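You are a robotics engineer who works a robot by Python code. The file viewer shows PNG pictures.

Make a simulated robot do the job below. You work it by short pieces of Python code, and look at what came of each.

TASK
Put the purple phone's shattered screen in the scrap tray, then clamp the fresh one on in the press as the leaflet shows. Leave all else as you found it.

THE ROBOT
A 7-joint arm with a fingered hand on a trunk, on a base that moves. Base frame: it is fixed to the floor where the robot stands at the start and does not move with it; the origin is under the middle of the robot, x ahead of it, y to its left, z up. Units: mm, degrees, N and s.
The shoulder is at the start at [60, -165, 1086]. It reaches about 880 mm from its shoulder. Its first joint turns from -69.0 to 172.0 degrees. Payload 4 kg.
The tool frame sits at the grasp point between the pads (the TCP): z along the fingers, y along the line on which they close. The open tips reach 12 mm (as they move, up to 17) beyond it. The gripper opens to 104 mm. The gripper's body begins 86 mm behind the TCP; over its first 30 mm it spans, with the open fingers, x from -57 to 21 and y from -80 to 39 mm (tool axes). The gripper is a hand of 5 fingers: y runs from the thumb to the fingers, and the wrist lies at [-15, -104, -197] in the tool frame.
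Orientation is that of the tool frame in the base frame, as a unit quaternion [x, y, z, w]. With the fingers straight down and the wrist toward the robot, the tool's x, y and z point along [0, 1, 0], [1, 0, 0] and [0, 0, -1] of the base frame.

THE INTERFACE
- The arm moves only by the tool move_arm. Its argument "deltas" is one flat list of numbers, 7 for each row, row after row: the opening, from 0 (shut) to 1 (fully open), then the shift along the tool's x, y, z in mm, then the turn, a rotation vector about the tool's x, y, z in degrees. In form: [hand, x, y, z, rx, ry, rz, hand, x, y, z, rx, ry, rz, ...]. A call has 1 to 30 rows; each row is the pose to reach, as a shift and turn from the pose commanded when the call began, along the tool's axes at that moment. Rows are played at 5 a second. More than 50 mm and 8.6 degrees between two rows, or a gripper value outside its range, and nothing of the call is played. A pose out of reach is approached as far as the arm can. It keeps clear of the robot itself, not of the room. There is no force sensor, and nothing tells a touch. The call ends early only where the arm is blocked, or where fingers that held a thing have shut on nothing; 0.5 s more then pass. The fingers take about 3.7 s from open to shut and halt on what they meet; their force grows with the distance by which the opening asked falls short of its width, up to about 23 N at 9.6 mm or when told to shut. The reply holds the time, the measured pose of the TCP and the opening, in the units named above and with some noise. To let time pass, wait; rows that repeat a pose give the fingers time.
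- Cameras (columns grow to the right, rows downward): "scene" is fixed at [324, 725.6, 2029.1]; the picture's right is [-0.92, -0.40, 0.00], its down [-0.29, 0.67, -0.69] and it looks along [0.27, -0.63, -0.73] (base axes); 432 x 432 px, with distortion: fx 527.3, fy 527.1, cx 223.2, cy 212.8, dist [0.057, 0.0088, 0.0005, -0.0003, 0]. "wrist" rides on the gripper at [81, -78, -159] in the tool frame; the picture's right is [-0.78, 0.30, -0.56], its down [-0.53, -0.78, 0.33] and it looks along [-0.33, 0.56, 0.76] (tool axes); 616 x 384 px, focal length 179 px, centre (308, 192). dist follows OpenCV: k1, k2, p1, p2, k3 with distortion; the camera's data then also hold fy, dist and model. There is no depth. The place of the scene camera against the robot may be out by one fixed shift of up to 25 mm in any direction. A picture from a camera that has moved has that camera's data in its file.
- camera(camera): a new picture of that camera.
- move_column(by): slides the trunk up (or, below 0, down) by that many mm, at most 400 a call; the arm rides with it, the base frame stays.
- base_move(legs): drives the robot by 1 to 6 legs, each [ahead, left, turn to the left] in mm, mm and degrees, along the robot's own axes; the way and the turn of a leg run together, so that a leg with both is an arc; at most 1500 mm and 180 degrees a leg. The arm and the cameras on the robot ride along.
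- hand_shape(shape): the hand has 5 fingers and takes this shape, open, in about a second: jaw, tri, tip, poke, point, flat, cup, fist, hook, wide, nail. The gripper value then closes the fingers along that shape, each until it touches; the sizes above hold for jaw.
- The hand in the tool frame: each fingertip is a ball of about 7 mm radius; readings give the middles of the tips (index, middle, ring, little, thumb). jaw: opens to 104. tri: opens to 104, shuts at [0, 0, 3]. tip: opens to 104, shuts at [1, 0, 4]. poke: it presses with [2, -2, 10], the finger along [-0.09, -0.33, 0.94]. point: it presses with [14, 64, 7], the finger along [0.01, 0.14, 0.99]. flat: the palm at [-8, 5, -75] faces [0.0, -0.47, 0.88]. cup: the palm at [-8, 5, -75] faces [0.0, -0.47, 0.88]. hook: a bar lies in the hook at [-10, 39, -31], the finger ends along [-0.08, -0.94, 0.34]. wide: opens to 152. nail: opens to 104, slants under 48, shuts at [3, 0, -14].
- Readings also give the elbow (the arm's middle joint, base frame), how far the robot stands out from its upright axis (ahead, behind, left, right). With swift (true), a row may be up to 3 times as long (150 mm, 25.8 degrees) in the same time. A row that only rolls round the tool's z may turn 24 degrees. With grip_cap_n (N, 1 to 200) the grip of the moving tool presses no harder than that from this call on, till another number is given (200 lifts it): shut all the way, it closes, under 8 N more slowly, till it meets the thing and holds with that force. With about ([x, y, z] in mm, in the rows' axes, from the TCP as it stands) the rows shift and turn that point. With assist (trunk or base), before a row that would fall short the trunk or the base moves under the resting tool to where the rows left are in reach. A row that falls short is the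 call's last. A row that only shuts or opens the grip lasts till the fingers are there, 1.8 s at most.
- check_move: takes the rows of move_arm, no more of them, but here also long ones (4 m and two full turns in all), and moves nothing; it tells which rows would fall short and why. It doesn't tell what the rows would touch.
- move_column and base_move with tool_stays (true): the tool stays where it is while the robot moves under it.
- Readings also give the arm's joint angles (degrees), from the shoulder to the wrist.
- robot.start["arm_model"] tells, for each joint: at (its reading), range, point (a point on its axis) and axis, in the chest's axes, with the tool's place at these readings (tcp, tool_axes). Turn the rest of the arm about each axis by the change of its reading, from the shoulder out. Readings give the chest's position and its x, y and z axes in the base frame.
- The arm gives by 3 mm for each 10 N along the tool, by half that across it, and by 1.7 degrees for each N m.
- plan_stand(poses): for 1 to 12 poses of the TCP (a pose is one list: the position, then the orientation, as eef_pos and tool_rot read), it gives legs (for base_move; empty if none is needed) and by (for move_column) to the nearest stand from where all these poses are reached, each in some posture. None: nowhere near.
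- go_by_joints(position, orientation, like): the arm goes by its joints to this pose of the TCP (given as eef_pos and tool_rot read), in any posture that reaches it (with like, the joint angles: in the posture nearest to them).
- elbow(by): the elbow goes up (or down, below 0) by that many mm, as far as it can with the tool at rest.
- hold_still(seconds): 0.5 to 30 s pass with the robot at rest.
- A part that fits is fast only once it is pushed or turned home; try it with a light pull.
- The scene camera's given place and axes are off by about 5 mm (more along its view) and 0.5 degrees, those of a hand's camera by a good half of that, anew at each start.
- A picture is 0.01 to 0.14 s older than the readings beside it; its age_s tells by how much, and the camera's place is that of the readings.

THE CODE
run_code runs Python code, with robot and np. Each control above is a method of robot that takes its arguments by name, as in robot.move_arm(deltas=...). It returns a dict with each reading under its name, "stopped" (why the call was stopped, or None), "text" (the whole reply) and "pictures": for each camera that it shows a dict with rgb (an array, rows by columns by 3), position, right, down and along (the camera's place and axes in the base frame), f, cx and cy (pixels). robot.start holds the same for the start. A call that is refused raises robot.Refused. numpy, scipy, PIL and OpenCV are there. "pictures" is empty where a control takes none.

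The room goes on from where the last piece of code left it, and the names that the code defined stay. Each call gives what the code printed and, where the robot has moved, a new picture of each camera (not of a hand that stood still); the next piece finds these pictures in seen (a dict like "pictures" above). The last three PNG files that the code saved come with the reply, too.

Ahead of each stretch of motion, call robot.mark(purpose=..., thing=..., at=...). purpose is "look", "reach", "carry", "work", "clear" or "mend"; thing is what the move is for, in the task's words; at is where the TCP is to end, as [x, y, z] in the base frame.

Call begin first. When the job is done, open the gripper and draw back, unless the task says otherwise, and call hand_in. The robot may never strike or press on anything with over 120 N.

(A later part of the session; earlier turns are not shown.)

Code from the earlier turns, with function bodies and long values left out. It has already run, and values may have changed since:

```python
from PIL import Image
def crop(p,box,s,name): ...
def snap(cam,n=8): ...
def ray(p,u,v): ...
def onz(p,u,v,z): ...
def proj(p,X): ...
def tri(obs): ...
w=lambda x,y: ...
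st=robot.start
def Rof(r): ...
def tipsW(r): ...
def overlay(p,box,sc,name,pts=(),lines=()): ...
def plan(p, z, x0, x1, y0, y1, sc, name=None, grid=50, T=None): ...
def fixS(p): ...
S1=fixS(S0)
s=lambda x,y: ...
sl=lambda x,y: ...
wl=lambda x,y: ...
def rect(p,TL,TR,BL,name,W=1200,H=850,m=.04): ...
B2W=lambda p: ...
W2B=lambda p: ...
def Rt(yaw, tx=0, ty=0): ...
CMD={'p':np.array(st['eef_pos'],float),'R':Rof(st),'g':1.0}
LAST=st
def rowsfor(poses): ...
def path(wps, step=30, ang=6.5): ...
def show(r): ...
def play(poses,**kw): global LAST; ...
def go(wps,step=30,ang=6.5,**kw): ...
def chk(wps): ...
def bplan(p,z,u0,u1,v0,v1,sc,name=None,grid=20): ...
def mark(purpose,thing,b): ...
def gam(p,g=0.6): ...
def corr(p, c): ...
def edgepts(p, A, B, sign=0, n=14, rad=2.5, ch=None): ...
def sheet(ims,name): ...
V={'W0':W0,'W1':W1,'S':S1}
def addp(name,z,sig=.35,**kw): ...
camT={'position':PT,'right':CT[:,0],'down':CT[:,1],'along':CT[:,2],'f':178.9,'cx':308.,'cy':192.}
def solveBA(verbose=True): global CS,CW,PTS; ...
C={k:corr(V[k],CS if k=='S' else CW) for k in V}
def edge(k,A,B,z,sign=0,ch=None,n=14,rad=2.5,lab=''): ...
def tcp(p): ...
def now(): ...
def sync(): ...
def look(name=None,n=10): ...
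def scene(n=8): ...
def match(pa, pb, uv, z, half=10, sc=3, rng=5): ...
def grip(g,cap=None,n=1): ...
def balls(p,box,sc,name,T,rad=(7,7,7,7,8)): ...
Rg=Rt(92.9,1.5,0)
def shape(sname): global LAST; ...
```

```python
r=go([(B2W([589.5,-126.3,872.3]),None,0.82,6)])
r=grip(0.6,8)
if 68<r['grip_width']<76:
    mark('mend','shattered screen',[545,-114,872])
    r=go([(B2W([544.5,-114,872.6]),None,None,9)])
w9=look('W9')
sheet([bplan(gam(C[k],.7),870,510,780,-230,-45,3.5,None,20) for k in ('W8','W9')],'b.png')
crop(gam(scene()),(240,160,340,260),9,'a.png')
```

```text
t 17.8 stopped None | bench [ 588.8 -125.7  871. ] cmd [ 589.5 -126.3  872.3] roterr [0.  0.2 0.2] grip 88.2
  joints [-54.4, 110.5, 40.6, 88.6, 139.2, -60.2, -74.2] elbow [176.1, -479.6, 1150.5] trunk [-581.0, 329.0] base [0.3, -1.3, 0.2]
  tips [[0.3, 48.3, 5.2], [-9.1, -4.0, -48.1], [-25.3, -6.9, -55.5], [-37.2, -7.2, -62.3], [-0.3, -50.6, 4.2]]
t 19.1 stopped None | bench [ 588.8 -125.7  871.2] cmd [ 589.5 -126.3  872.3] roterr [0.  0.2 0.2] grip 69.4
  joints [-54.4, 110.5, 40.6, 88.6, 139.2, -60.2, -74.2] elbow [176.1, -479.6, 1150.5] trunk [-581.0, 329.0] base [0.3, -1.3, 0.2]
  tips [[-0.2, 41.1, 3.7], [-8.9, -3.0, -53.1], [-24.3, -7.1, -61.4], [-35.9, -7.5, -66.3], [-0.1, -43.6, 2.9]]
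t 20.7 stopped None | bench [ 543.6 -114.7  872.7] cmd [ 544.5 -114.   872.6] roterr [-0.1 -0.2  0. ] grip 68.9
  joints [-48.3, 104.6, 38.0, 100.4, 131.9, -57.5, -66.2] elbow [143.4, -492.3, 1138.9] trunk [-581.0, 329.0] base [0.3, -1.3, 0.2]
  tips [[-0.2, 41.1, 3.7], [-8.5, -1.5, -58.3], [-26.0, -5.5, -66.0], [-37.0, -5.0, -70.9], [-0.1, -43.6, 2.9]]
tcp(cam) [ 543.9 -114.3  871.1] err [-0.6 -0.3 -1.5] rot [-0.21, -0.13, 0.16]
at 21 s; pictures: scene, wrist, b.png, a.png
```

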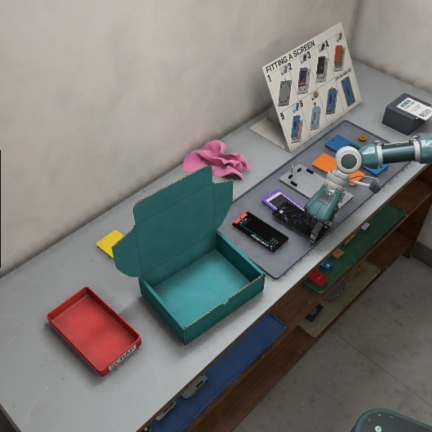

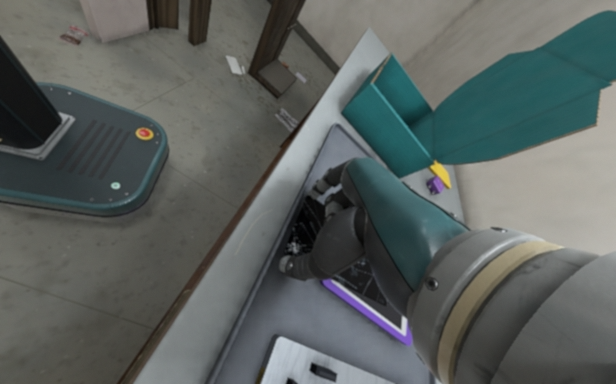

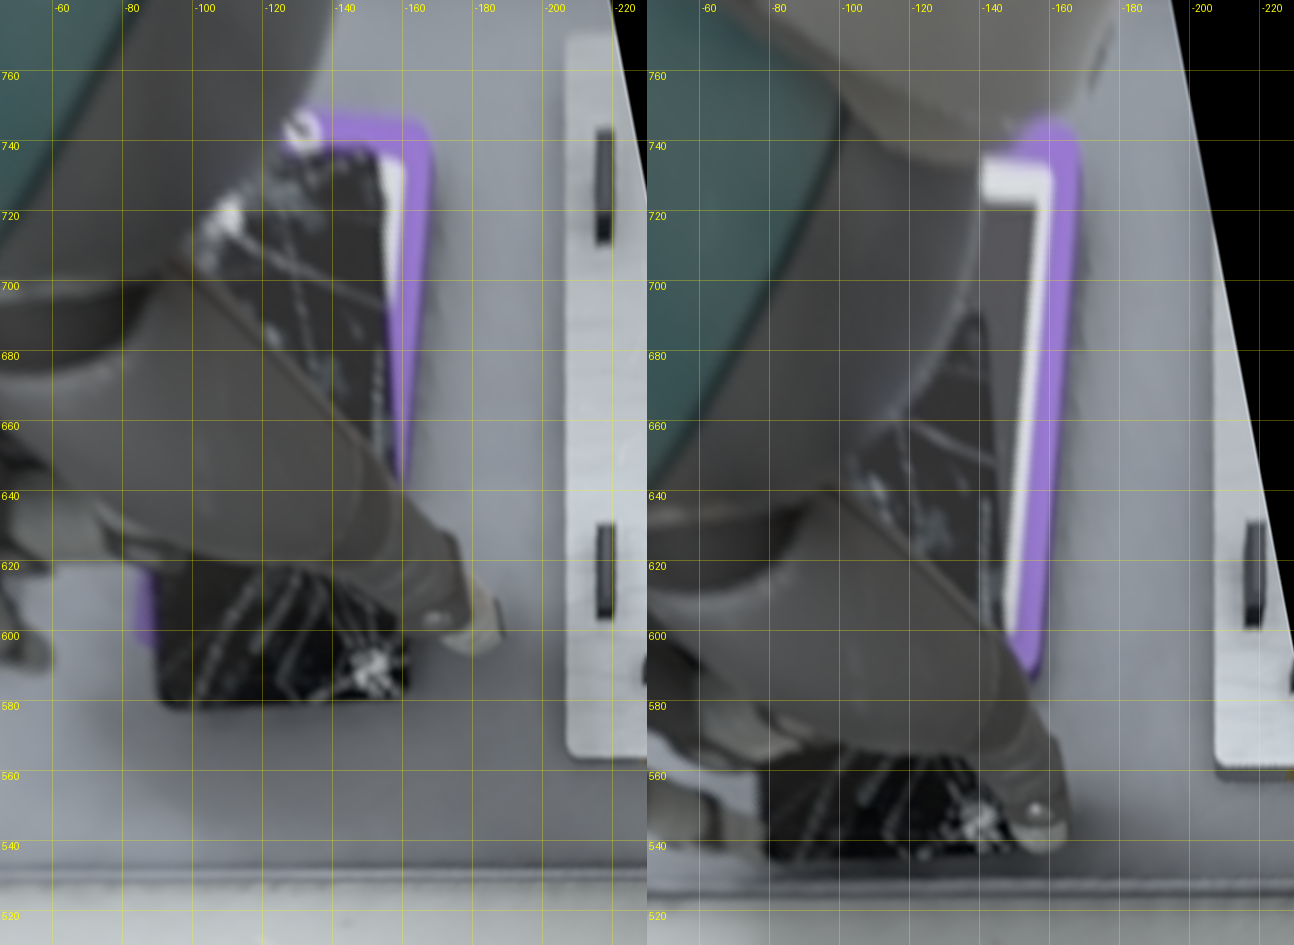

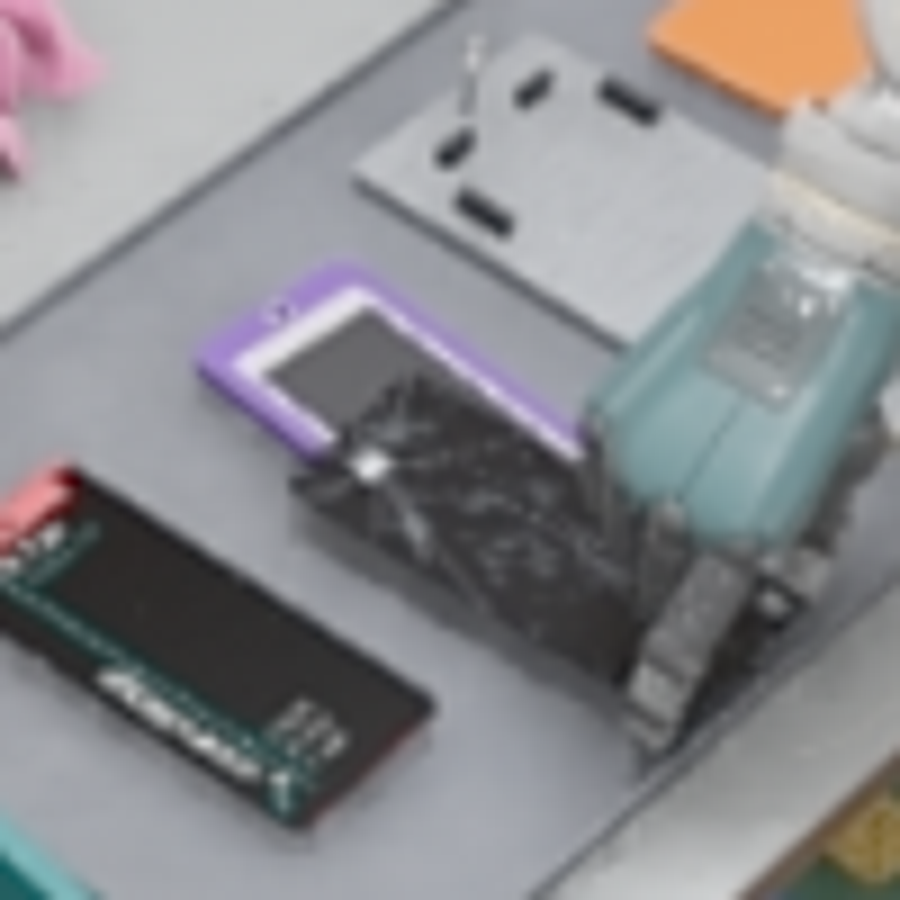

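```python
mark('reach','shattered screen',[576.5,-112.2,872])
r=grip(0.82)
r=go([(B2W([552,-113.5,884]),None,0.9,14),(B2W([574,-112.3,892]),Rt(93.2,0,5),1.0,14)])
r=shape('jaw')
r=go([(B2W([576.5,-112.2,872.5]),None,0.82,6)])
r=grip(0.55,15)
w10=look('W10')
balls(gam(w10),(200,130,420,330),5.5,'a.png',tcp(V['W10'])[0]+np.array(r['fingertips'])@Rof(r).T)
sheet([bplan(gam(C[k],.7),869,510,780,-230,-45,3.5,None,20) for k in ('W9','W10')],'b.png')
```

```text
t 22.2 stopped None | bench [ 543.7 -114.7  872.6] cmd [ 544.5 -114.   872.6] roterr [-0.1 -0.2  0. ] grip 84.3
  joints [-48.4, 104.6, 38.0, 100.3, 132.0, -57.6, -66.3] elbow [143.4, -492.3, 1138.9] trunk [-581.0, 329.0] base [0.3, -1.3, 0.2]
  tips [[0.2, 49.2, 4.2], [-8.6, -3.7, -48.2], [-25.4, -6.1, -58.6], [-37.2, -7.3, -62.4], [0.3, -51.1, 3.2]]
t 23.3 stopped None | bench [ 574.7 -111.9  892.1] cmd [ 574.  -112.3  892. ] roterr [-0.1 -0.1 -0.1] grip 100.7
  joints [-52.5, 112.2, 40.6, 88.9, 141.5, -64.1, -70.0] elbow [181.4, -475.5, 1156.9] trunk [-581.0, 329.0] base [0.3, -1.3, 0.2]
  tips [[-0.3, 57.5, 3.3], [-9.5, -3.8, -47.1], [-25.0, -6.5, -55.4], [-37.0, -8.2, -61.1], [0.1, -60.2, 2.0]]
t 24.2 stopped None | bench [ 574.6 -111.5  891.9] cmd [ 574.  -112.3  892. ] roterr [-0.  -0.1 -0.1] grip 99.5
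  joints [-52.6, 112.2, 40.6, 88.9, 141.4, -64.0, -70.0] elbow [181.4, -475.5, 1156.9] trunk [-581.0, 329.0] base [0.3, -1.3, 0.2]
  tips [[5.3, 58.9, 3.5], [-10.9, 54.7, 4.3], [-27.4, 50.5, 1.9], [-43.7, 49.3, -14.9], [0.1, -60.2, 2.0]]
t 25.5 stopped None | bench [ 576.1 -112.1  871.9] cmd [ 576.5 -112.2  872.5] roterr [-0.  -0.1 -0.1] grip 86.9
  joints [-55.2, 112.6, 40.4, 88.5, 142.0, -61.9, -71.9] elbow [185.4, -471.4, 1152.0] trunk [-581.0, 329.0] base [0.3, -1.3, 0.2]
  tips [[6.4, 48.8, 4.6], [-11.5, 51.1, 3.6], [-27.0, 50.7, -0.4], [-42.7, 51.2, -16.0], [0.6, -49.8, 3.1]]
t 26.8 stopped None | bench [ 576.1 -112.   872. ] cmd [ 576.5 -112.2  872.5] roterr [-0.3 -0.2 -0.4] grip 70.8
  joints [-55.2, 112.6, 40.4, 88.5, 142.0, -61.9, -71.9] elbow [185.4, -471.4, 1152.0] trunk [-581.0, 329.0] base [0.3, -1.3, 0.2]
  tips [[5.3, 39.5, 3.8], [-11.0, 41.0, 4.4], [-26.3, 40.3, 0.1], [-41.9, 35.6, -11.5], [0.7, -44.6, 3.2]]
tcp(cam) [ 575.5 -112.   872.8] err [-1.   0.2  0.3] rot [-0.12, -0.21, -0.15]
at 27 s; pictures: scene, wrist, a.png, b.png
```

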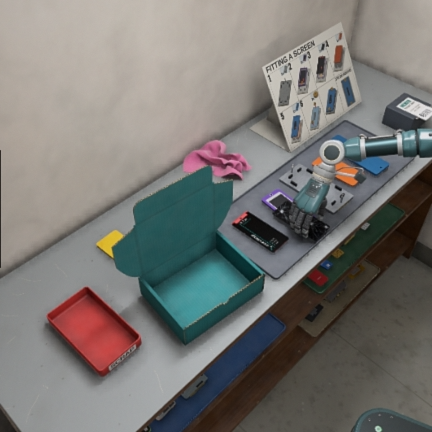

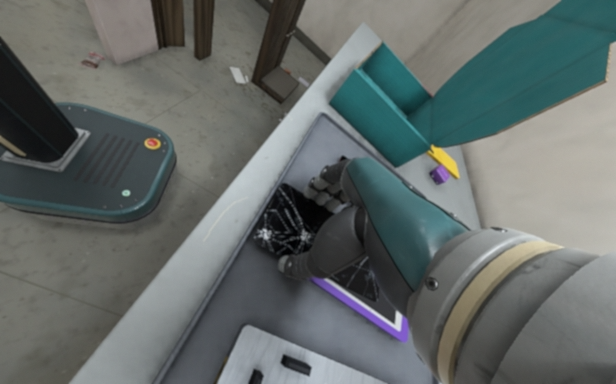

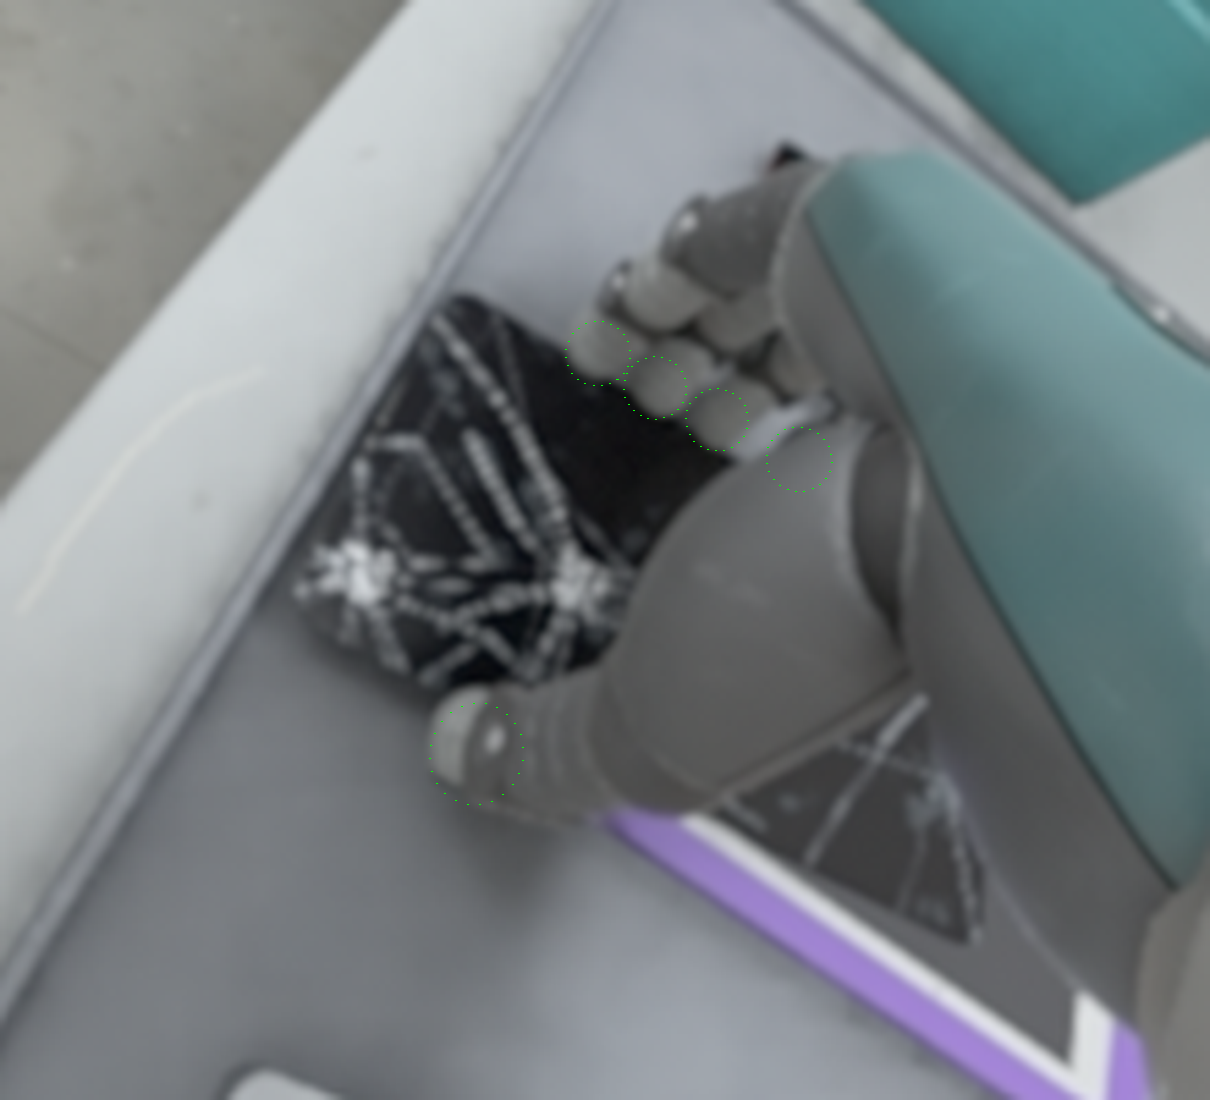

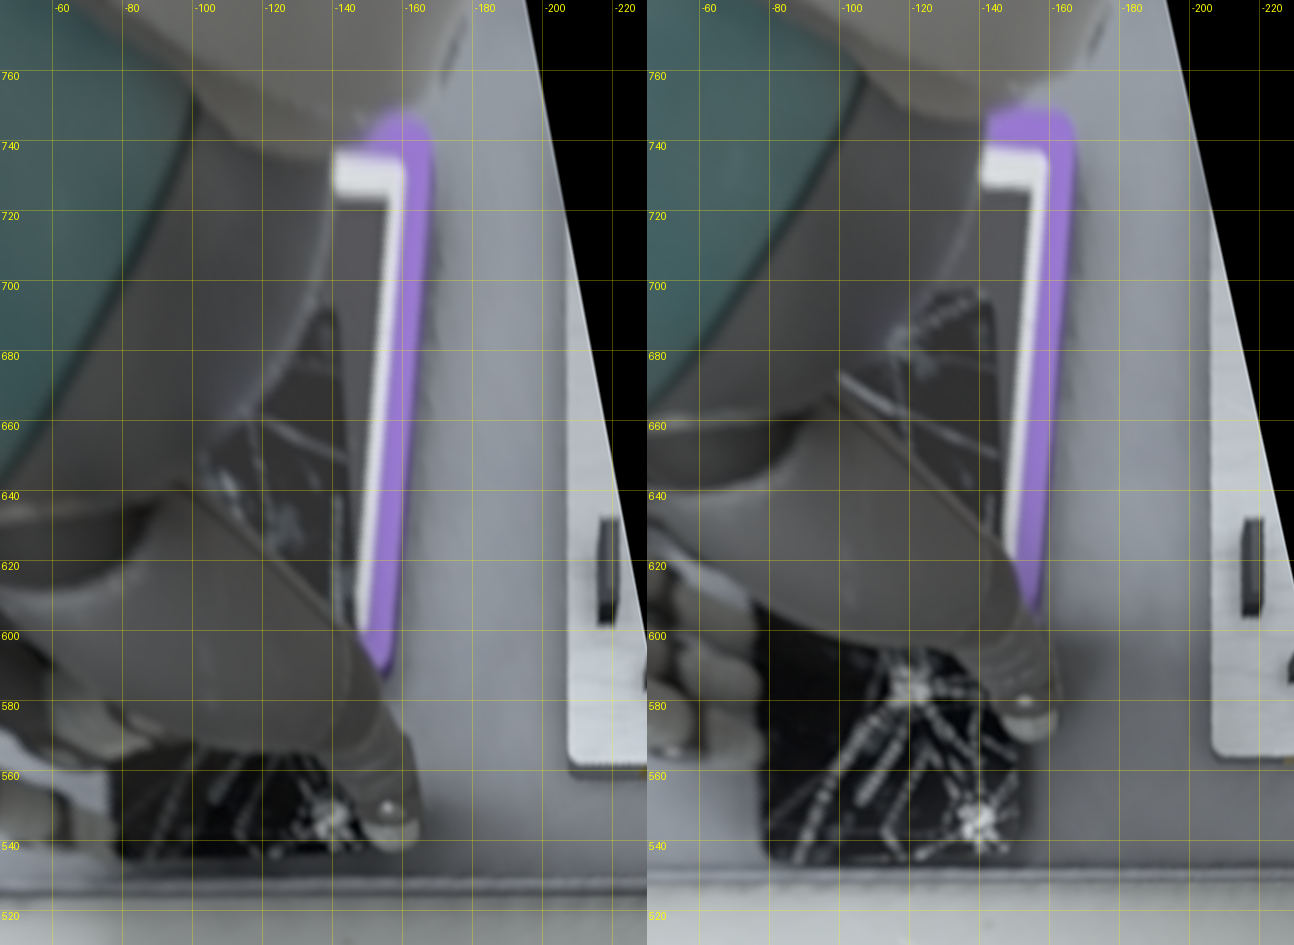

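```python
mark('carry','shattered screen',[576.5,-112.2,900])
r=go([(B2W([576.5,-112.2,880]),None,None,4),(B2W([576.5,-112.2,896]),None,None,8)])
w11=look('W11')
crop(gam(w11),(200,130,420,330),5.5,'a.png')
S11=scene(); crop(gam(S11),(240,160,340,260),9,'b.png')
```

```text
time: 28.0
eef_pos: [495.2, -312.6, 896.3]
tool_rot: [0.155, 0.987, 0.009, -0.041]
grip_width: 54.6
shape: jaw
fingertips: [[5.8, 34.6, 4.0], [-11.2, 35.2, 3.9], [-26.9, 36.0, 0.2], [-42.9, 37.6, -11.5], [0.2, -33.9, 2.7]]
joint angles: [-52.4, 112.6, 40.8, 88.7, 141.6, -64.2, -69.8]
elbow: [182.4, -473.1, 1160.0]
joints allow a turn about the tool's z of: [220.0, -120.0]
trunk travel left (down, up): [-581.0, 329.0]
robot x, y, heading: [0.3, -1.3, 0.2]
stands out: [568.0, 240.0, 240.0, 547.0]
chest position: [2.7, -2.8, 1086.2]
chest axes: [[1.0, 0.0, -0.002], [0.0, 1.0, 0.0038], [0.002, -0.0038, 1.0]]
stopped in row 4: the held thing left the tool; the commanded pose is now the measured one
t 28.0 stopped stopped in row 4: the held thing left the tool; the commanded pose is now the measured one | bench [ 575.1 -110.4  896.3] cmd [ 575.1 -110.4  896.3] roterr [0. 0. 0.] grip 54.6
  joints [-52.4, 112.6, 40.8, 88.7, 141.6, -64.2, -69.8] elbow [182.4, -473.1, 1160.0] trunk [-581.0, 329.0] base [0.3, -1.3, 0.2]
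  tips [[5.8, 34.6, 4.0], [-11.2, 35.2, 3.9], [-26.9, 36.0, 0.2], [-42.9, 37.6, -11.5], [0.2, -33.9, 2.7]]
tcp(cam) [ 576.5 -112.   895.4] err [ 1.4 -1.6 -0.9] rot [0.0, -0.01, 0.34]
at 28 s; pictures: scene, wrist, a.png, b.png
```

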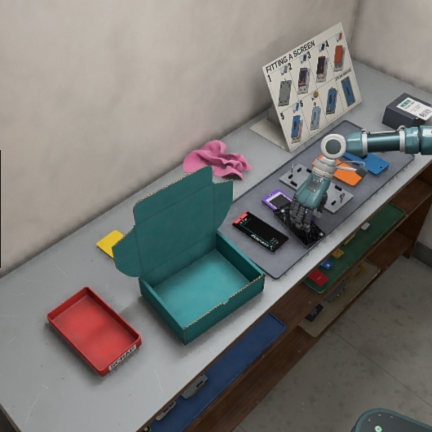

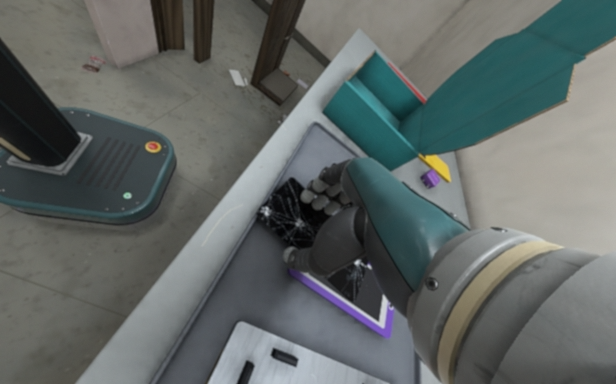

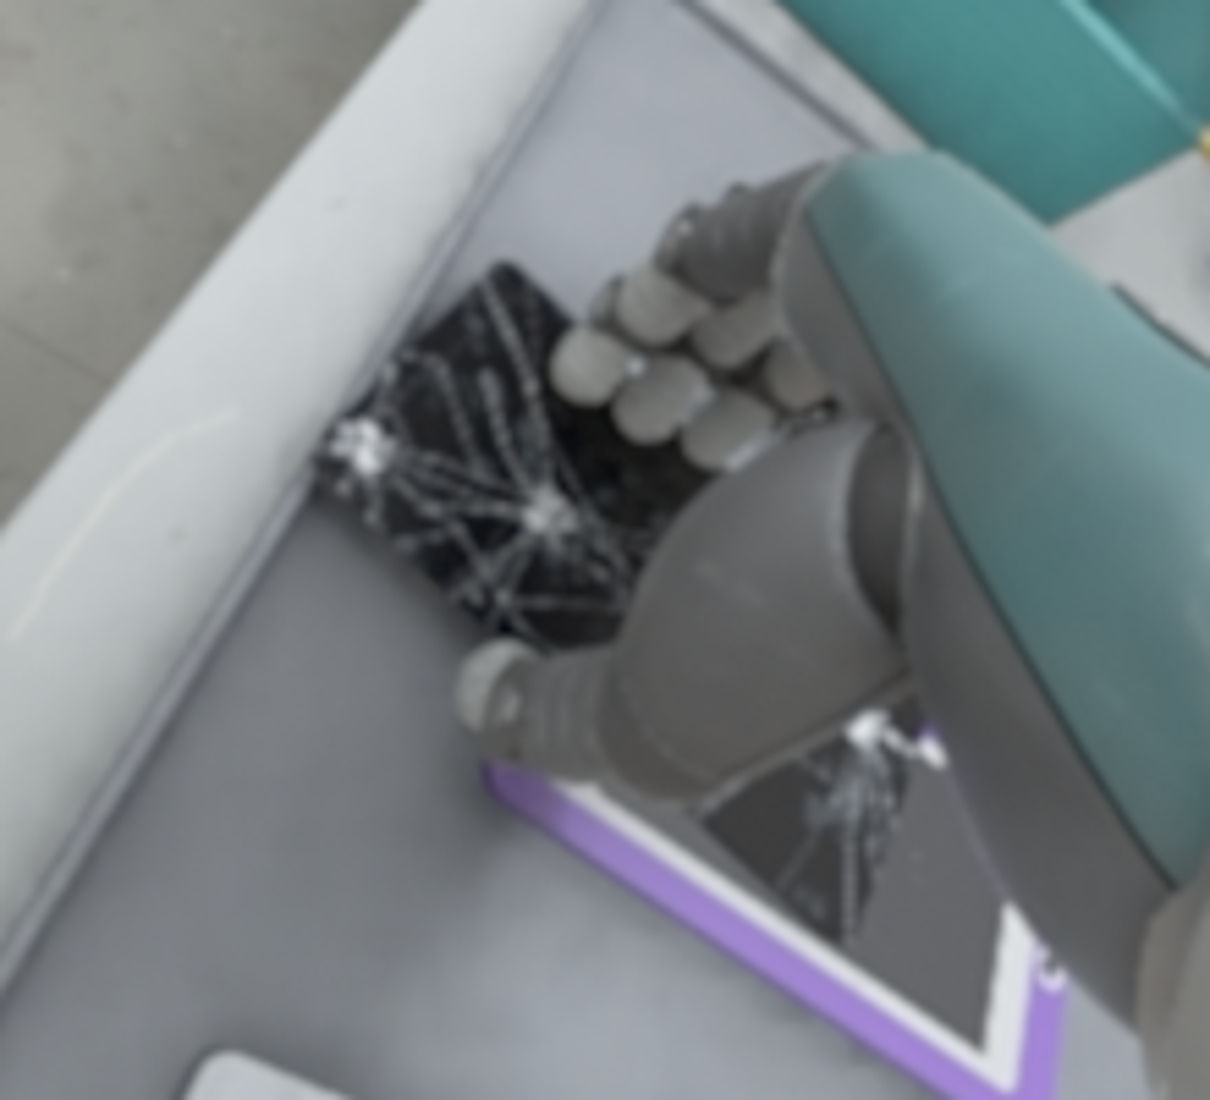

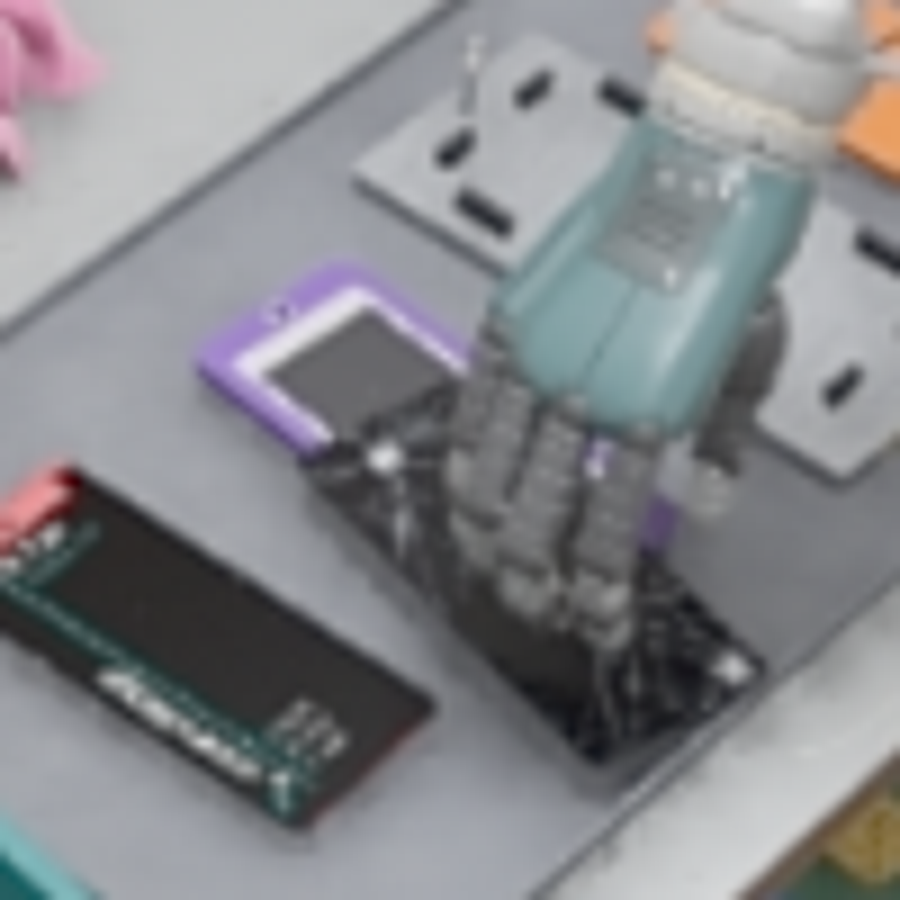

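```python
sheet([bplan(gam(p,.7),869,510,780,-190,-20,4,None,10) for p in (C['W11'],S11)],'a.png')
sheet([bplan(gam(p,.5),860,580,700,-60,60,4,None,10) for p in (C['W5'],C['W0'],S11)],'b.png')
```

```text
at 28 s; pictures: a.png, b.png
```

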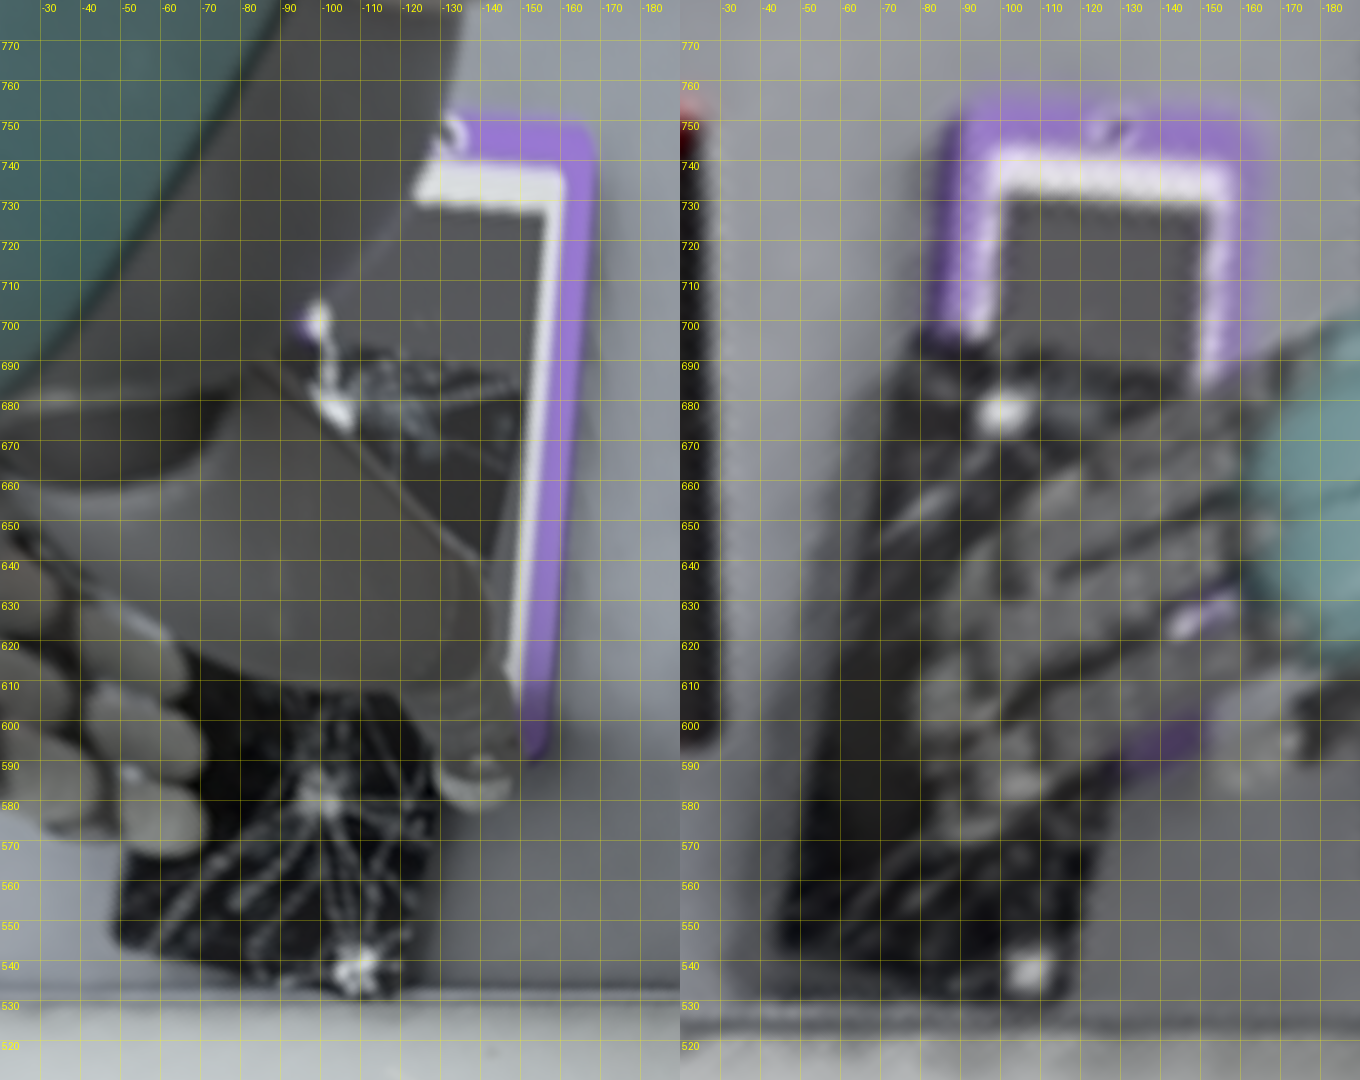

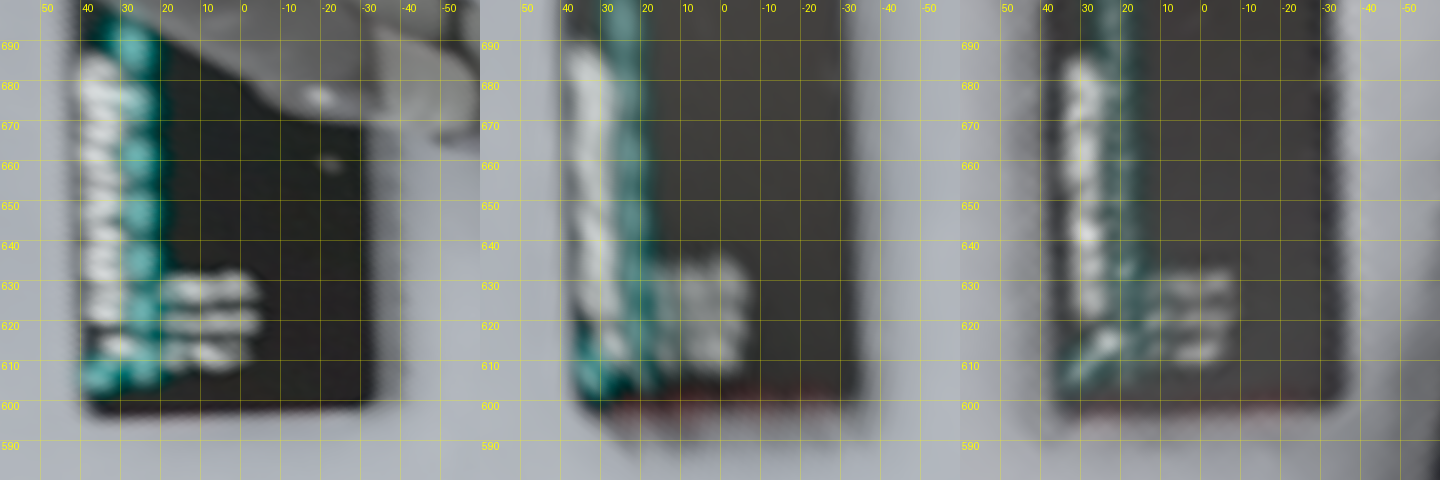

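```python
ct=corr(dict(camT,rgb=gam(V['W3'],.7)['rgb'],f32=gam(V['W3'],.7)['f32']),CW)
def side(p,x,sc=7):
    ct=corr(dict(camT,rgb=gam(p,.6)['rgb'],f32=gam(p,.6)['f32']),CW)
    return plan(ct,x,-20,70,-75,75,sc,None,10,T=lambda P:np.c_[P[:,2],P[:,1],-P[:,0]])
side(V['W9'],1).save('a.png'); side(V['W10'],6).save('b.png')
S9=corr(fixS(dict(seen['scene'],f32=seen['scene']['rgb'].astype(float))),CS)
Sx=corr(S1,CS); p0=np.array(st['eef_pos']);R0_=Rof(st)
plan(gam(Sx,.7),3,-20,110,-90,90,6,'c.png',10,T=lambda P:p0+np.c_[P[:,2],P[:,1],-P[:,0]]@R0_.T);
```

```text
at 28 s; pictures: a.png, b.png, c.png
```

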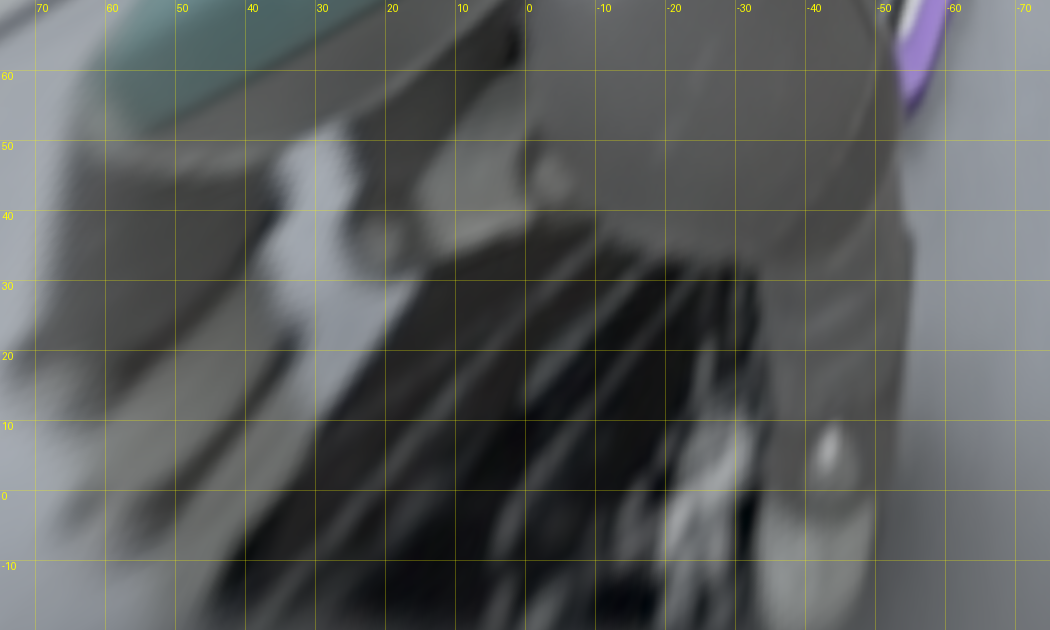

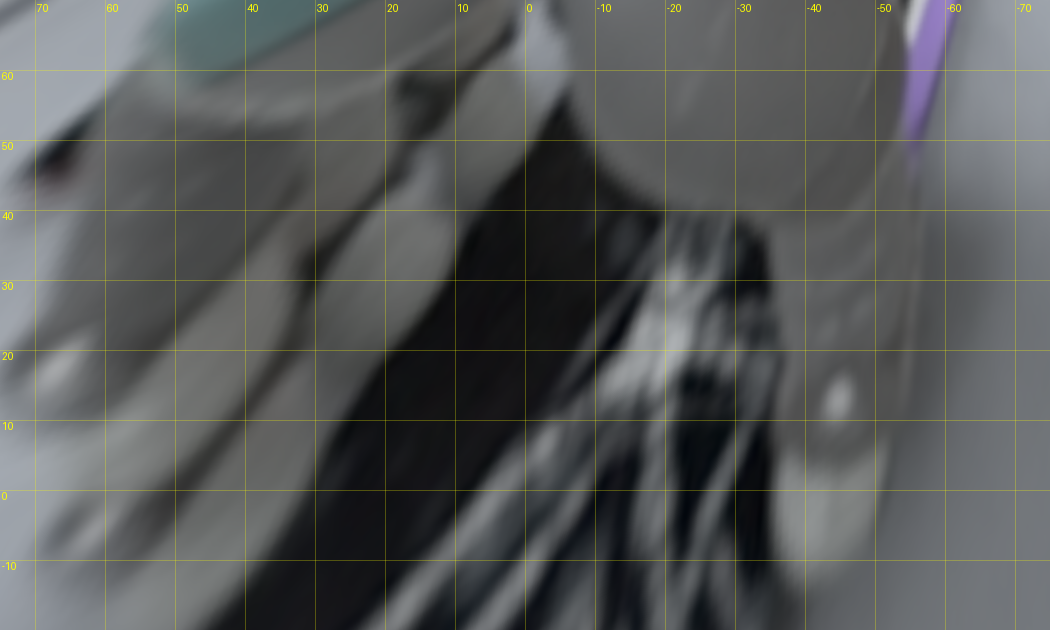

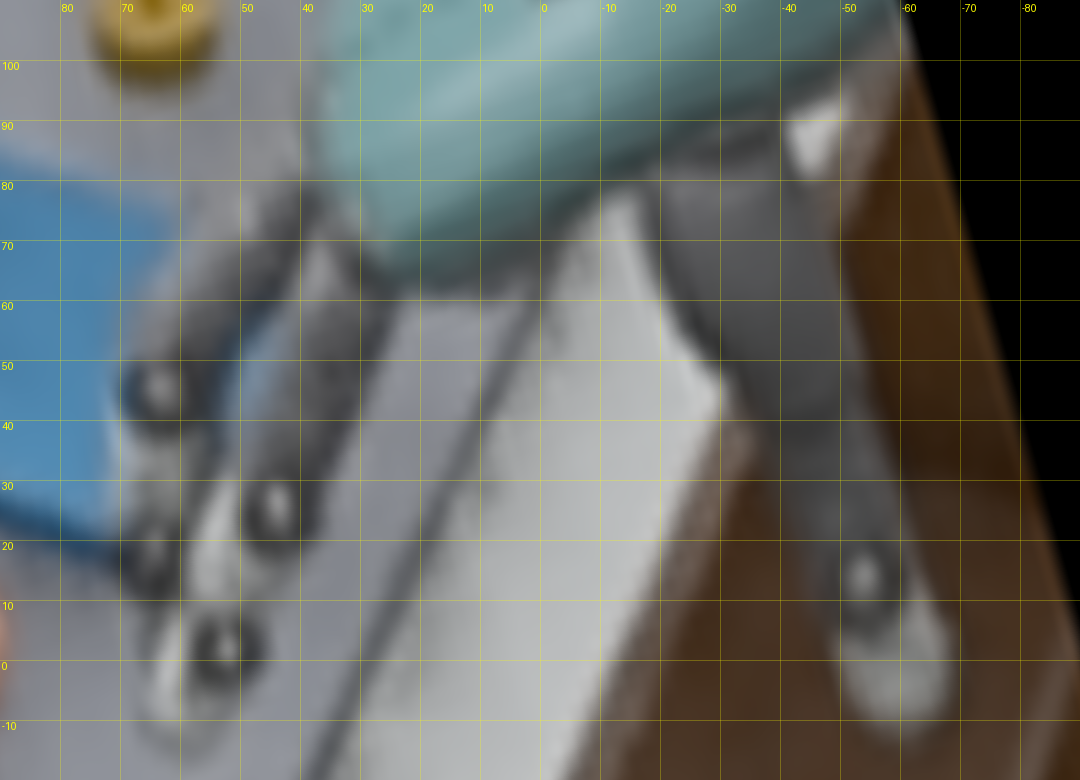

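```python
CMD['p']=B2W([576,-111.6,895.8]); CMD['R']=tcp(V['W11'])[1]
mark('mend','shattered screen',[590.3,-93.6,869])
Rg=Rt(78,0,6)
r=go([(B2W([590.3,-93.6,888]),Rg,0.78,5),(B2W([590.3,-93.6,869]),Rg,0.78,6)],ang=3)
w12=look('W12')
balls(gam(w12),(200,130,420,330),5.5,'a.png',tcp(V['W12'])[0]+np.array(r['fingertips'])@Rof(r).T)
sheet([bplan(gam(C[k],.7),868,510,780,-200,-15,3.5,None,20) for k in ('W11','W12')],'b.png')
```

```text
t 30.4 stopped None | bench [590.6 -92.7 868.9] cmd [590.3 -93.6 869. ] roterr [ 0.2 -0.2 -0.3] grip 84.2
  joints [-53.6, 113.4, 37.7, 91.4, 139.4, -51.1, -56.5] elbow [186.0, -471.8, 1161.7] trunk [-581.0, 329.0] base [0.3, -1.3, 0.2]
  tips [[6.3, 47.3, 3.9], [-11.3, 47.9, 4.7], [-28.1, 48.1, 0.0], [-42.5, 48.5, -15.2], [0.8, -49.0, 2.7]]
tcp(cam) [589.8 -94.2 867.9] err [-0.5 -0.6 -1.1] rot [0.16, -0.09, -0.28]
at 30 s; pictures: scene, wrist, a.png, b.png
```

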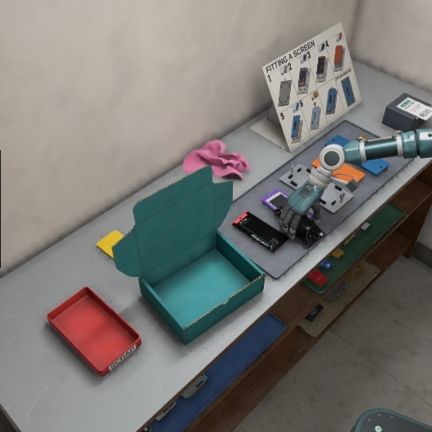

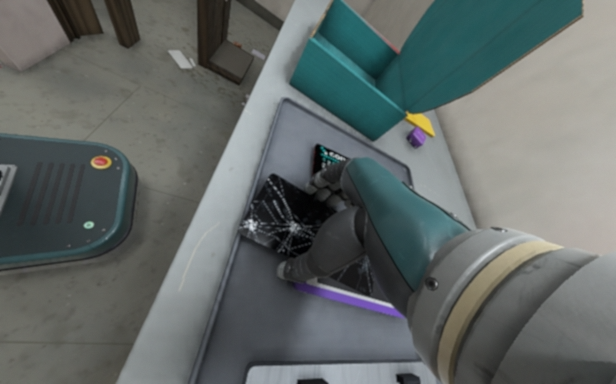

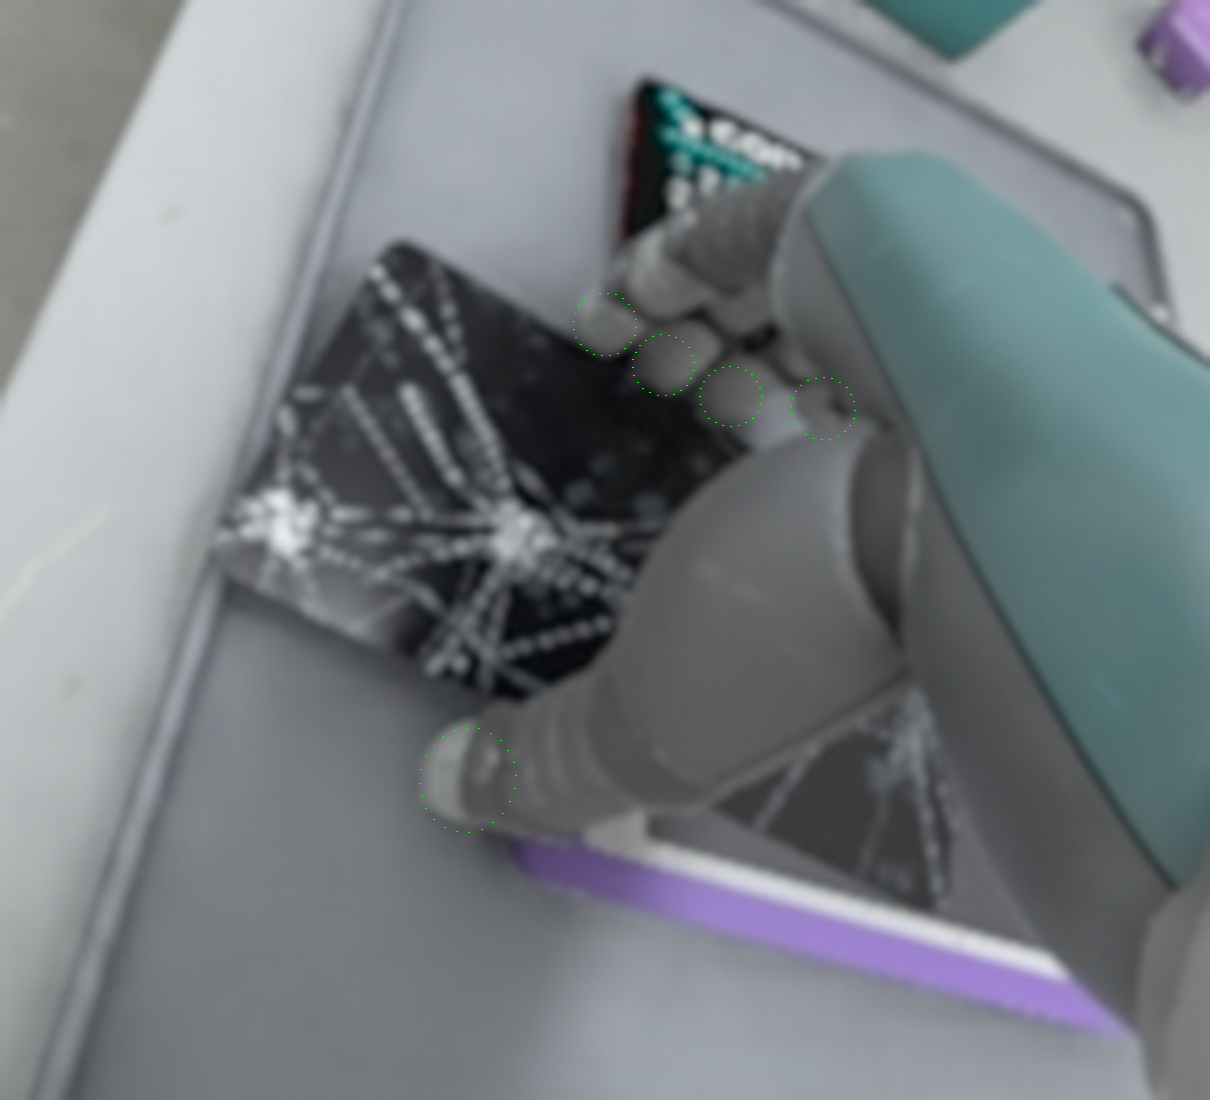

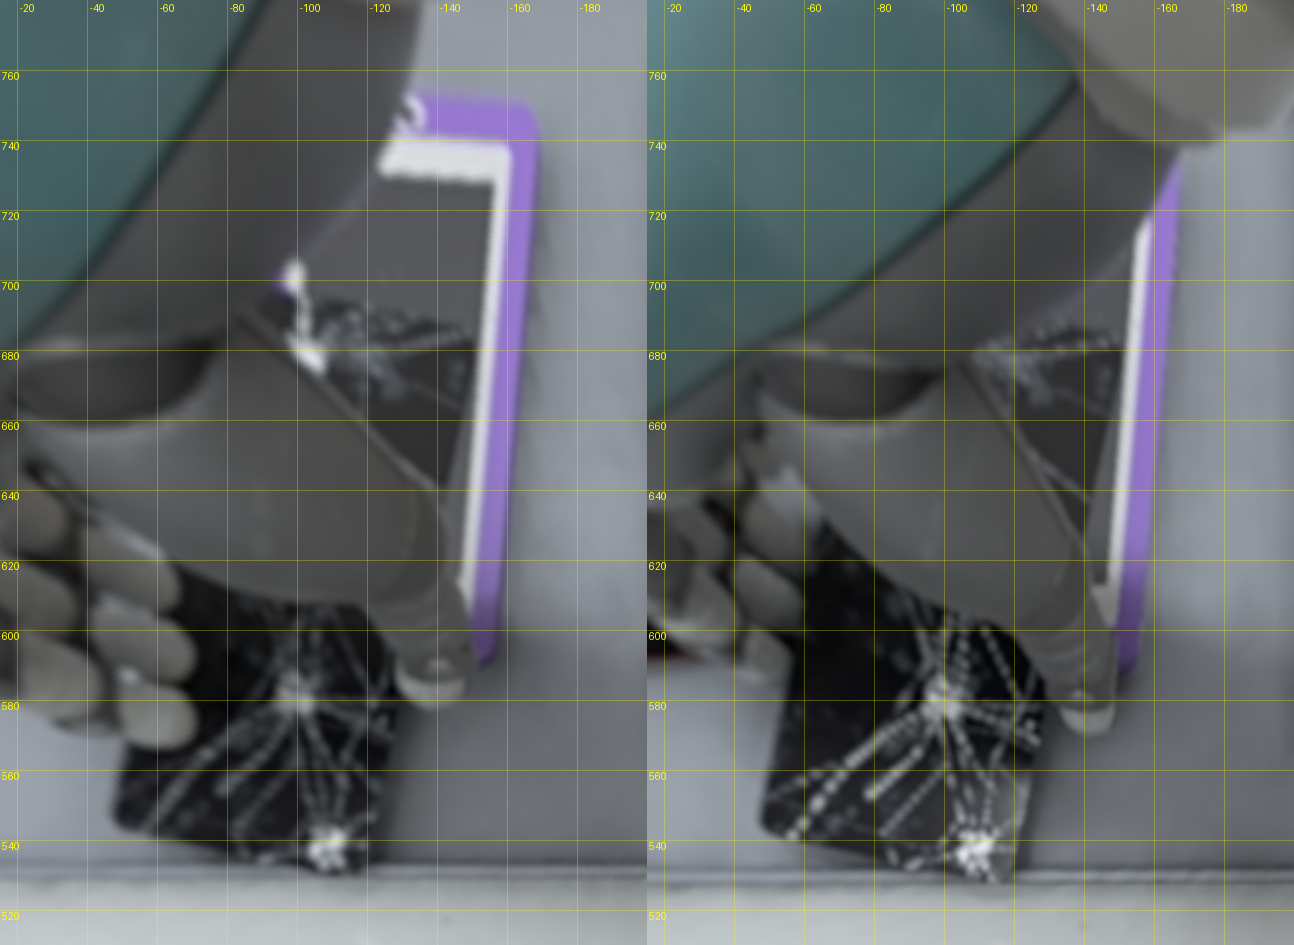

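```python
r=grip(0.58,8)
w13=look('W13')
mark('carry','shattered screen',[590.3,-93.6,877])
r=go([(B2W([590.3,-93.6,877]),None,None,3)])
w14=look('W14')
ims=[]
for p in (w13,w14):
    crop(gam(p),(225,150,400,330),4,'t.png'); ims.append(Image.open('t.png').copy())
sheet(ims,'a.png')
S14=scene(); crop(gam(S14),(250,170,340,260),10,'b.png')
```

```text
t 31.7 stopped None | bench [590.6 -92.7 868.8] cmd [590.3 -93.6 869. ] roterr [ 0.2 -0.2 -0.3] grip 67.0
  joints [-53.6, 113.4, 37.7, 91.5, 139.3, -51.0, -56.5] elbow [186.0, -471.8, 1161.7] trunk [-581.0, 329.0] base [0.3, -1.3, 0.2]
  tips [[5.9, 39.5, 4.2], [-11.3, 36.3, 2.5], [-28.1, 39.6, -0.4], [-42.9, 36.6, -13.3], [1.5, -43.1, 2.9]]
tcp(cam) [589.8 -94.2 867.8] err [-0.5 -0.6 -1.2] rot [0.18, -0.11, -0.28]
t 32.8 stopped None | bench [590.  -95.4 876.7] cmd [590.3 -93.6 877. ] roterr [ 0.2 -0.2 -0.3] grip 65.9
  joints [-52.4, 113.4, 37.8, 91.5, 139.1, -52.0, -55.7] elbow [183.8, -472.4, 1164.6] trunk [-581.0, 329.0] base [0.3, -1.3, 0.2]
  tips [[5.7, 38.8, 3.5], [-10.2, 37.1, 3.9], [-28.1, 39.6, -0.4], [-42.2, 38.7, -12.7], [0.2, -42.4, 3.2]]
tcp(cam) [590.4 -93.3 876.8] err [ 0.1  0.3 -0.2] rot [0.09, -0.07, -0.25]
at 33 s; pictures: scene, wrist, t.png, a.png, b.png
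```

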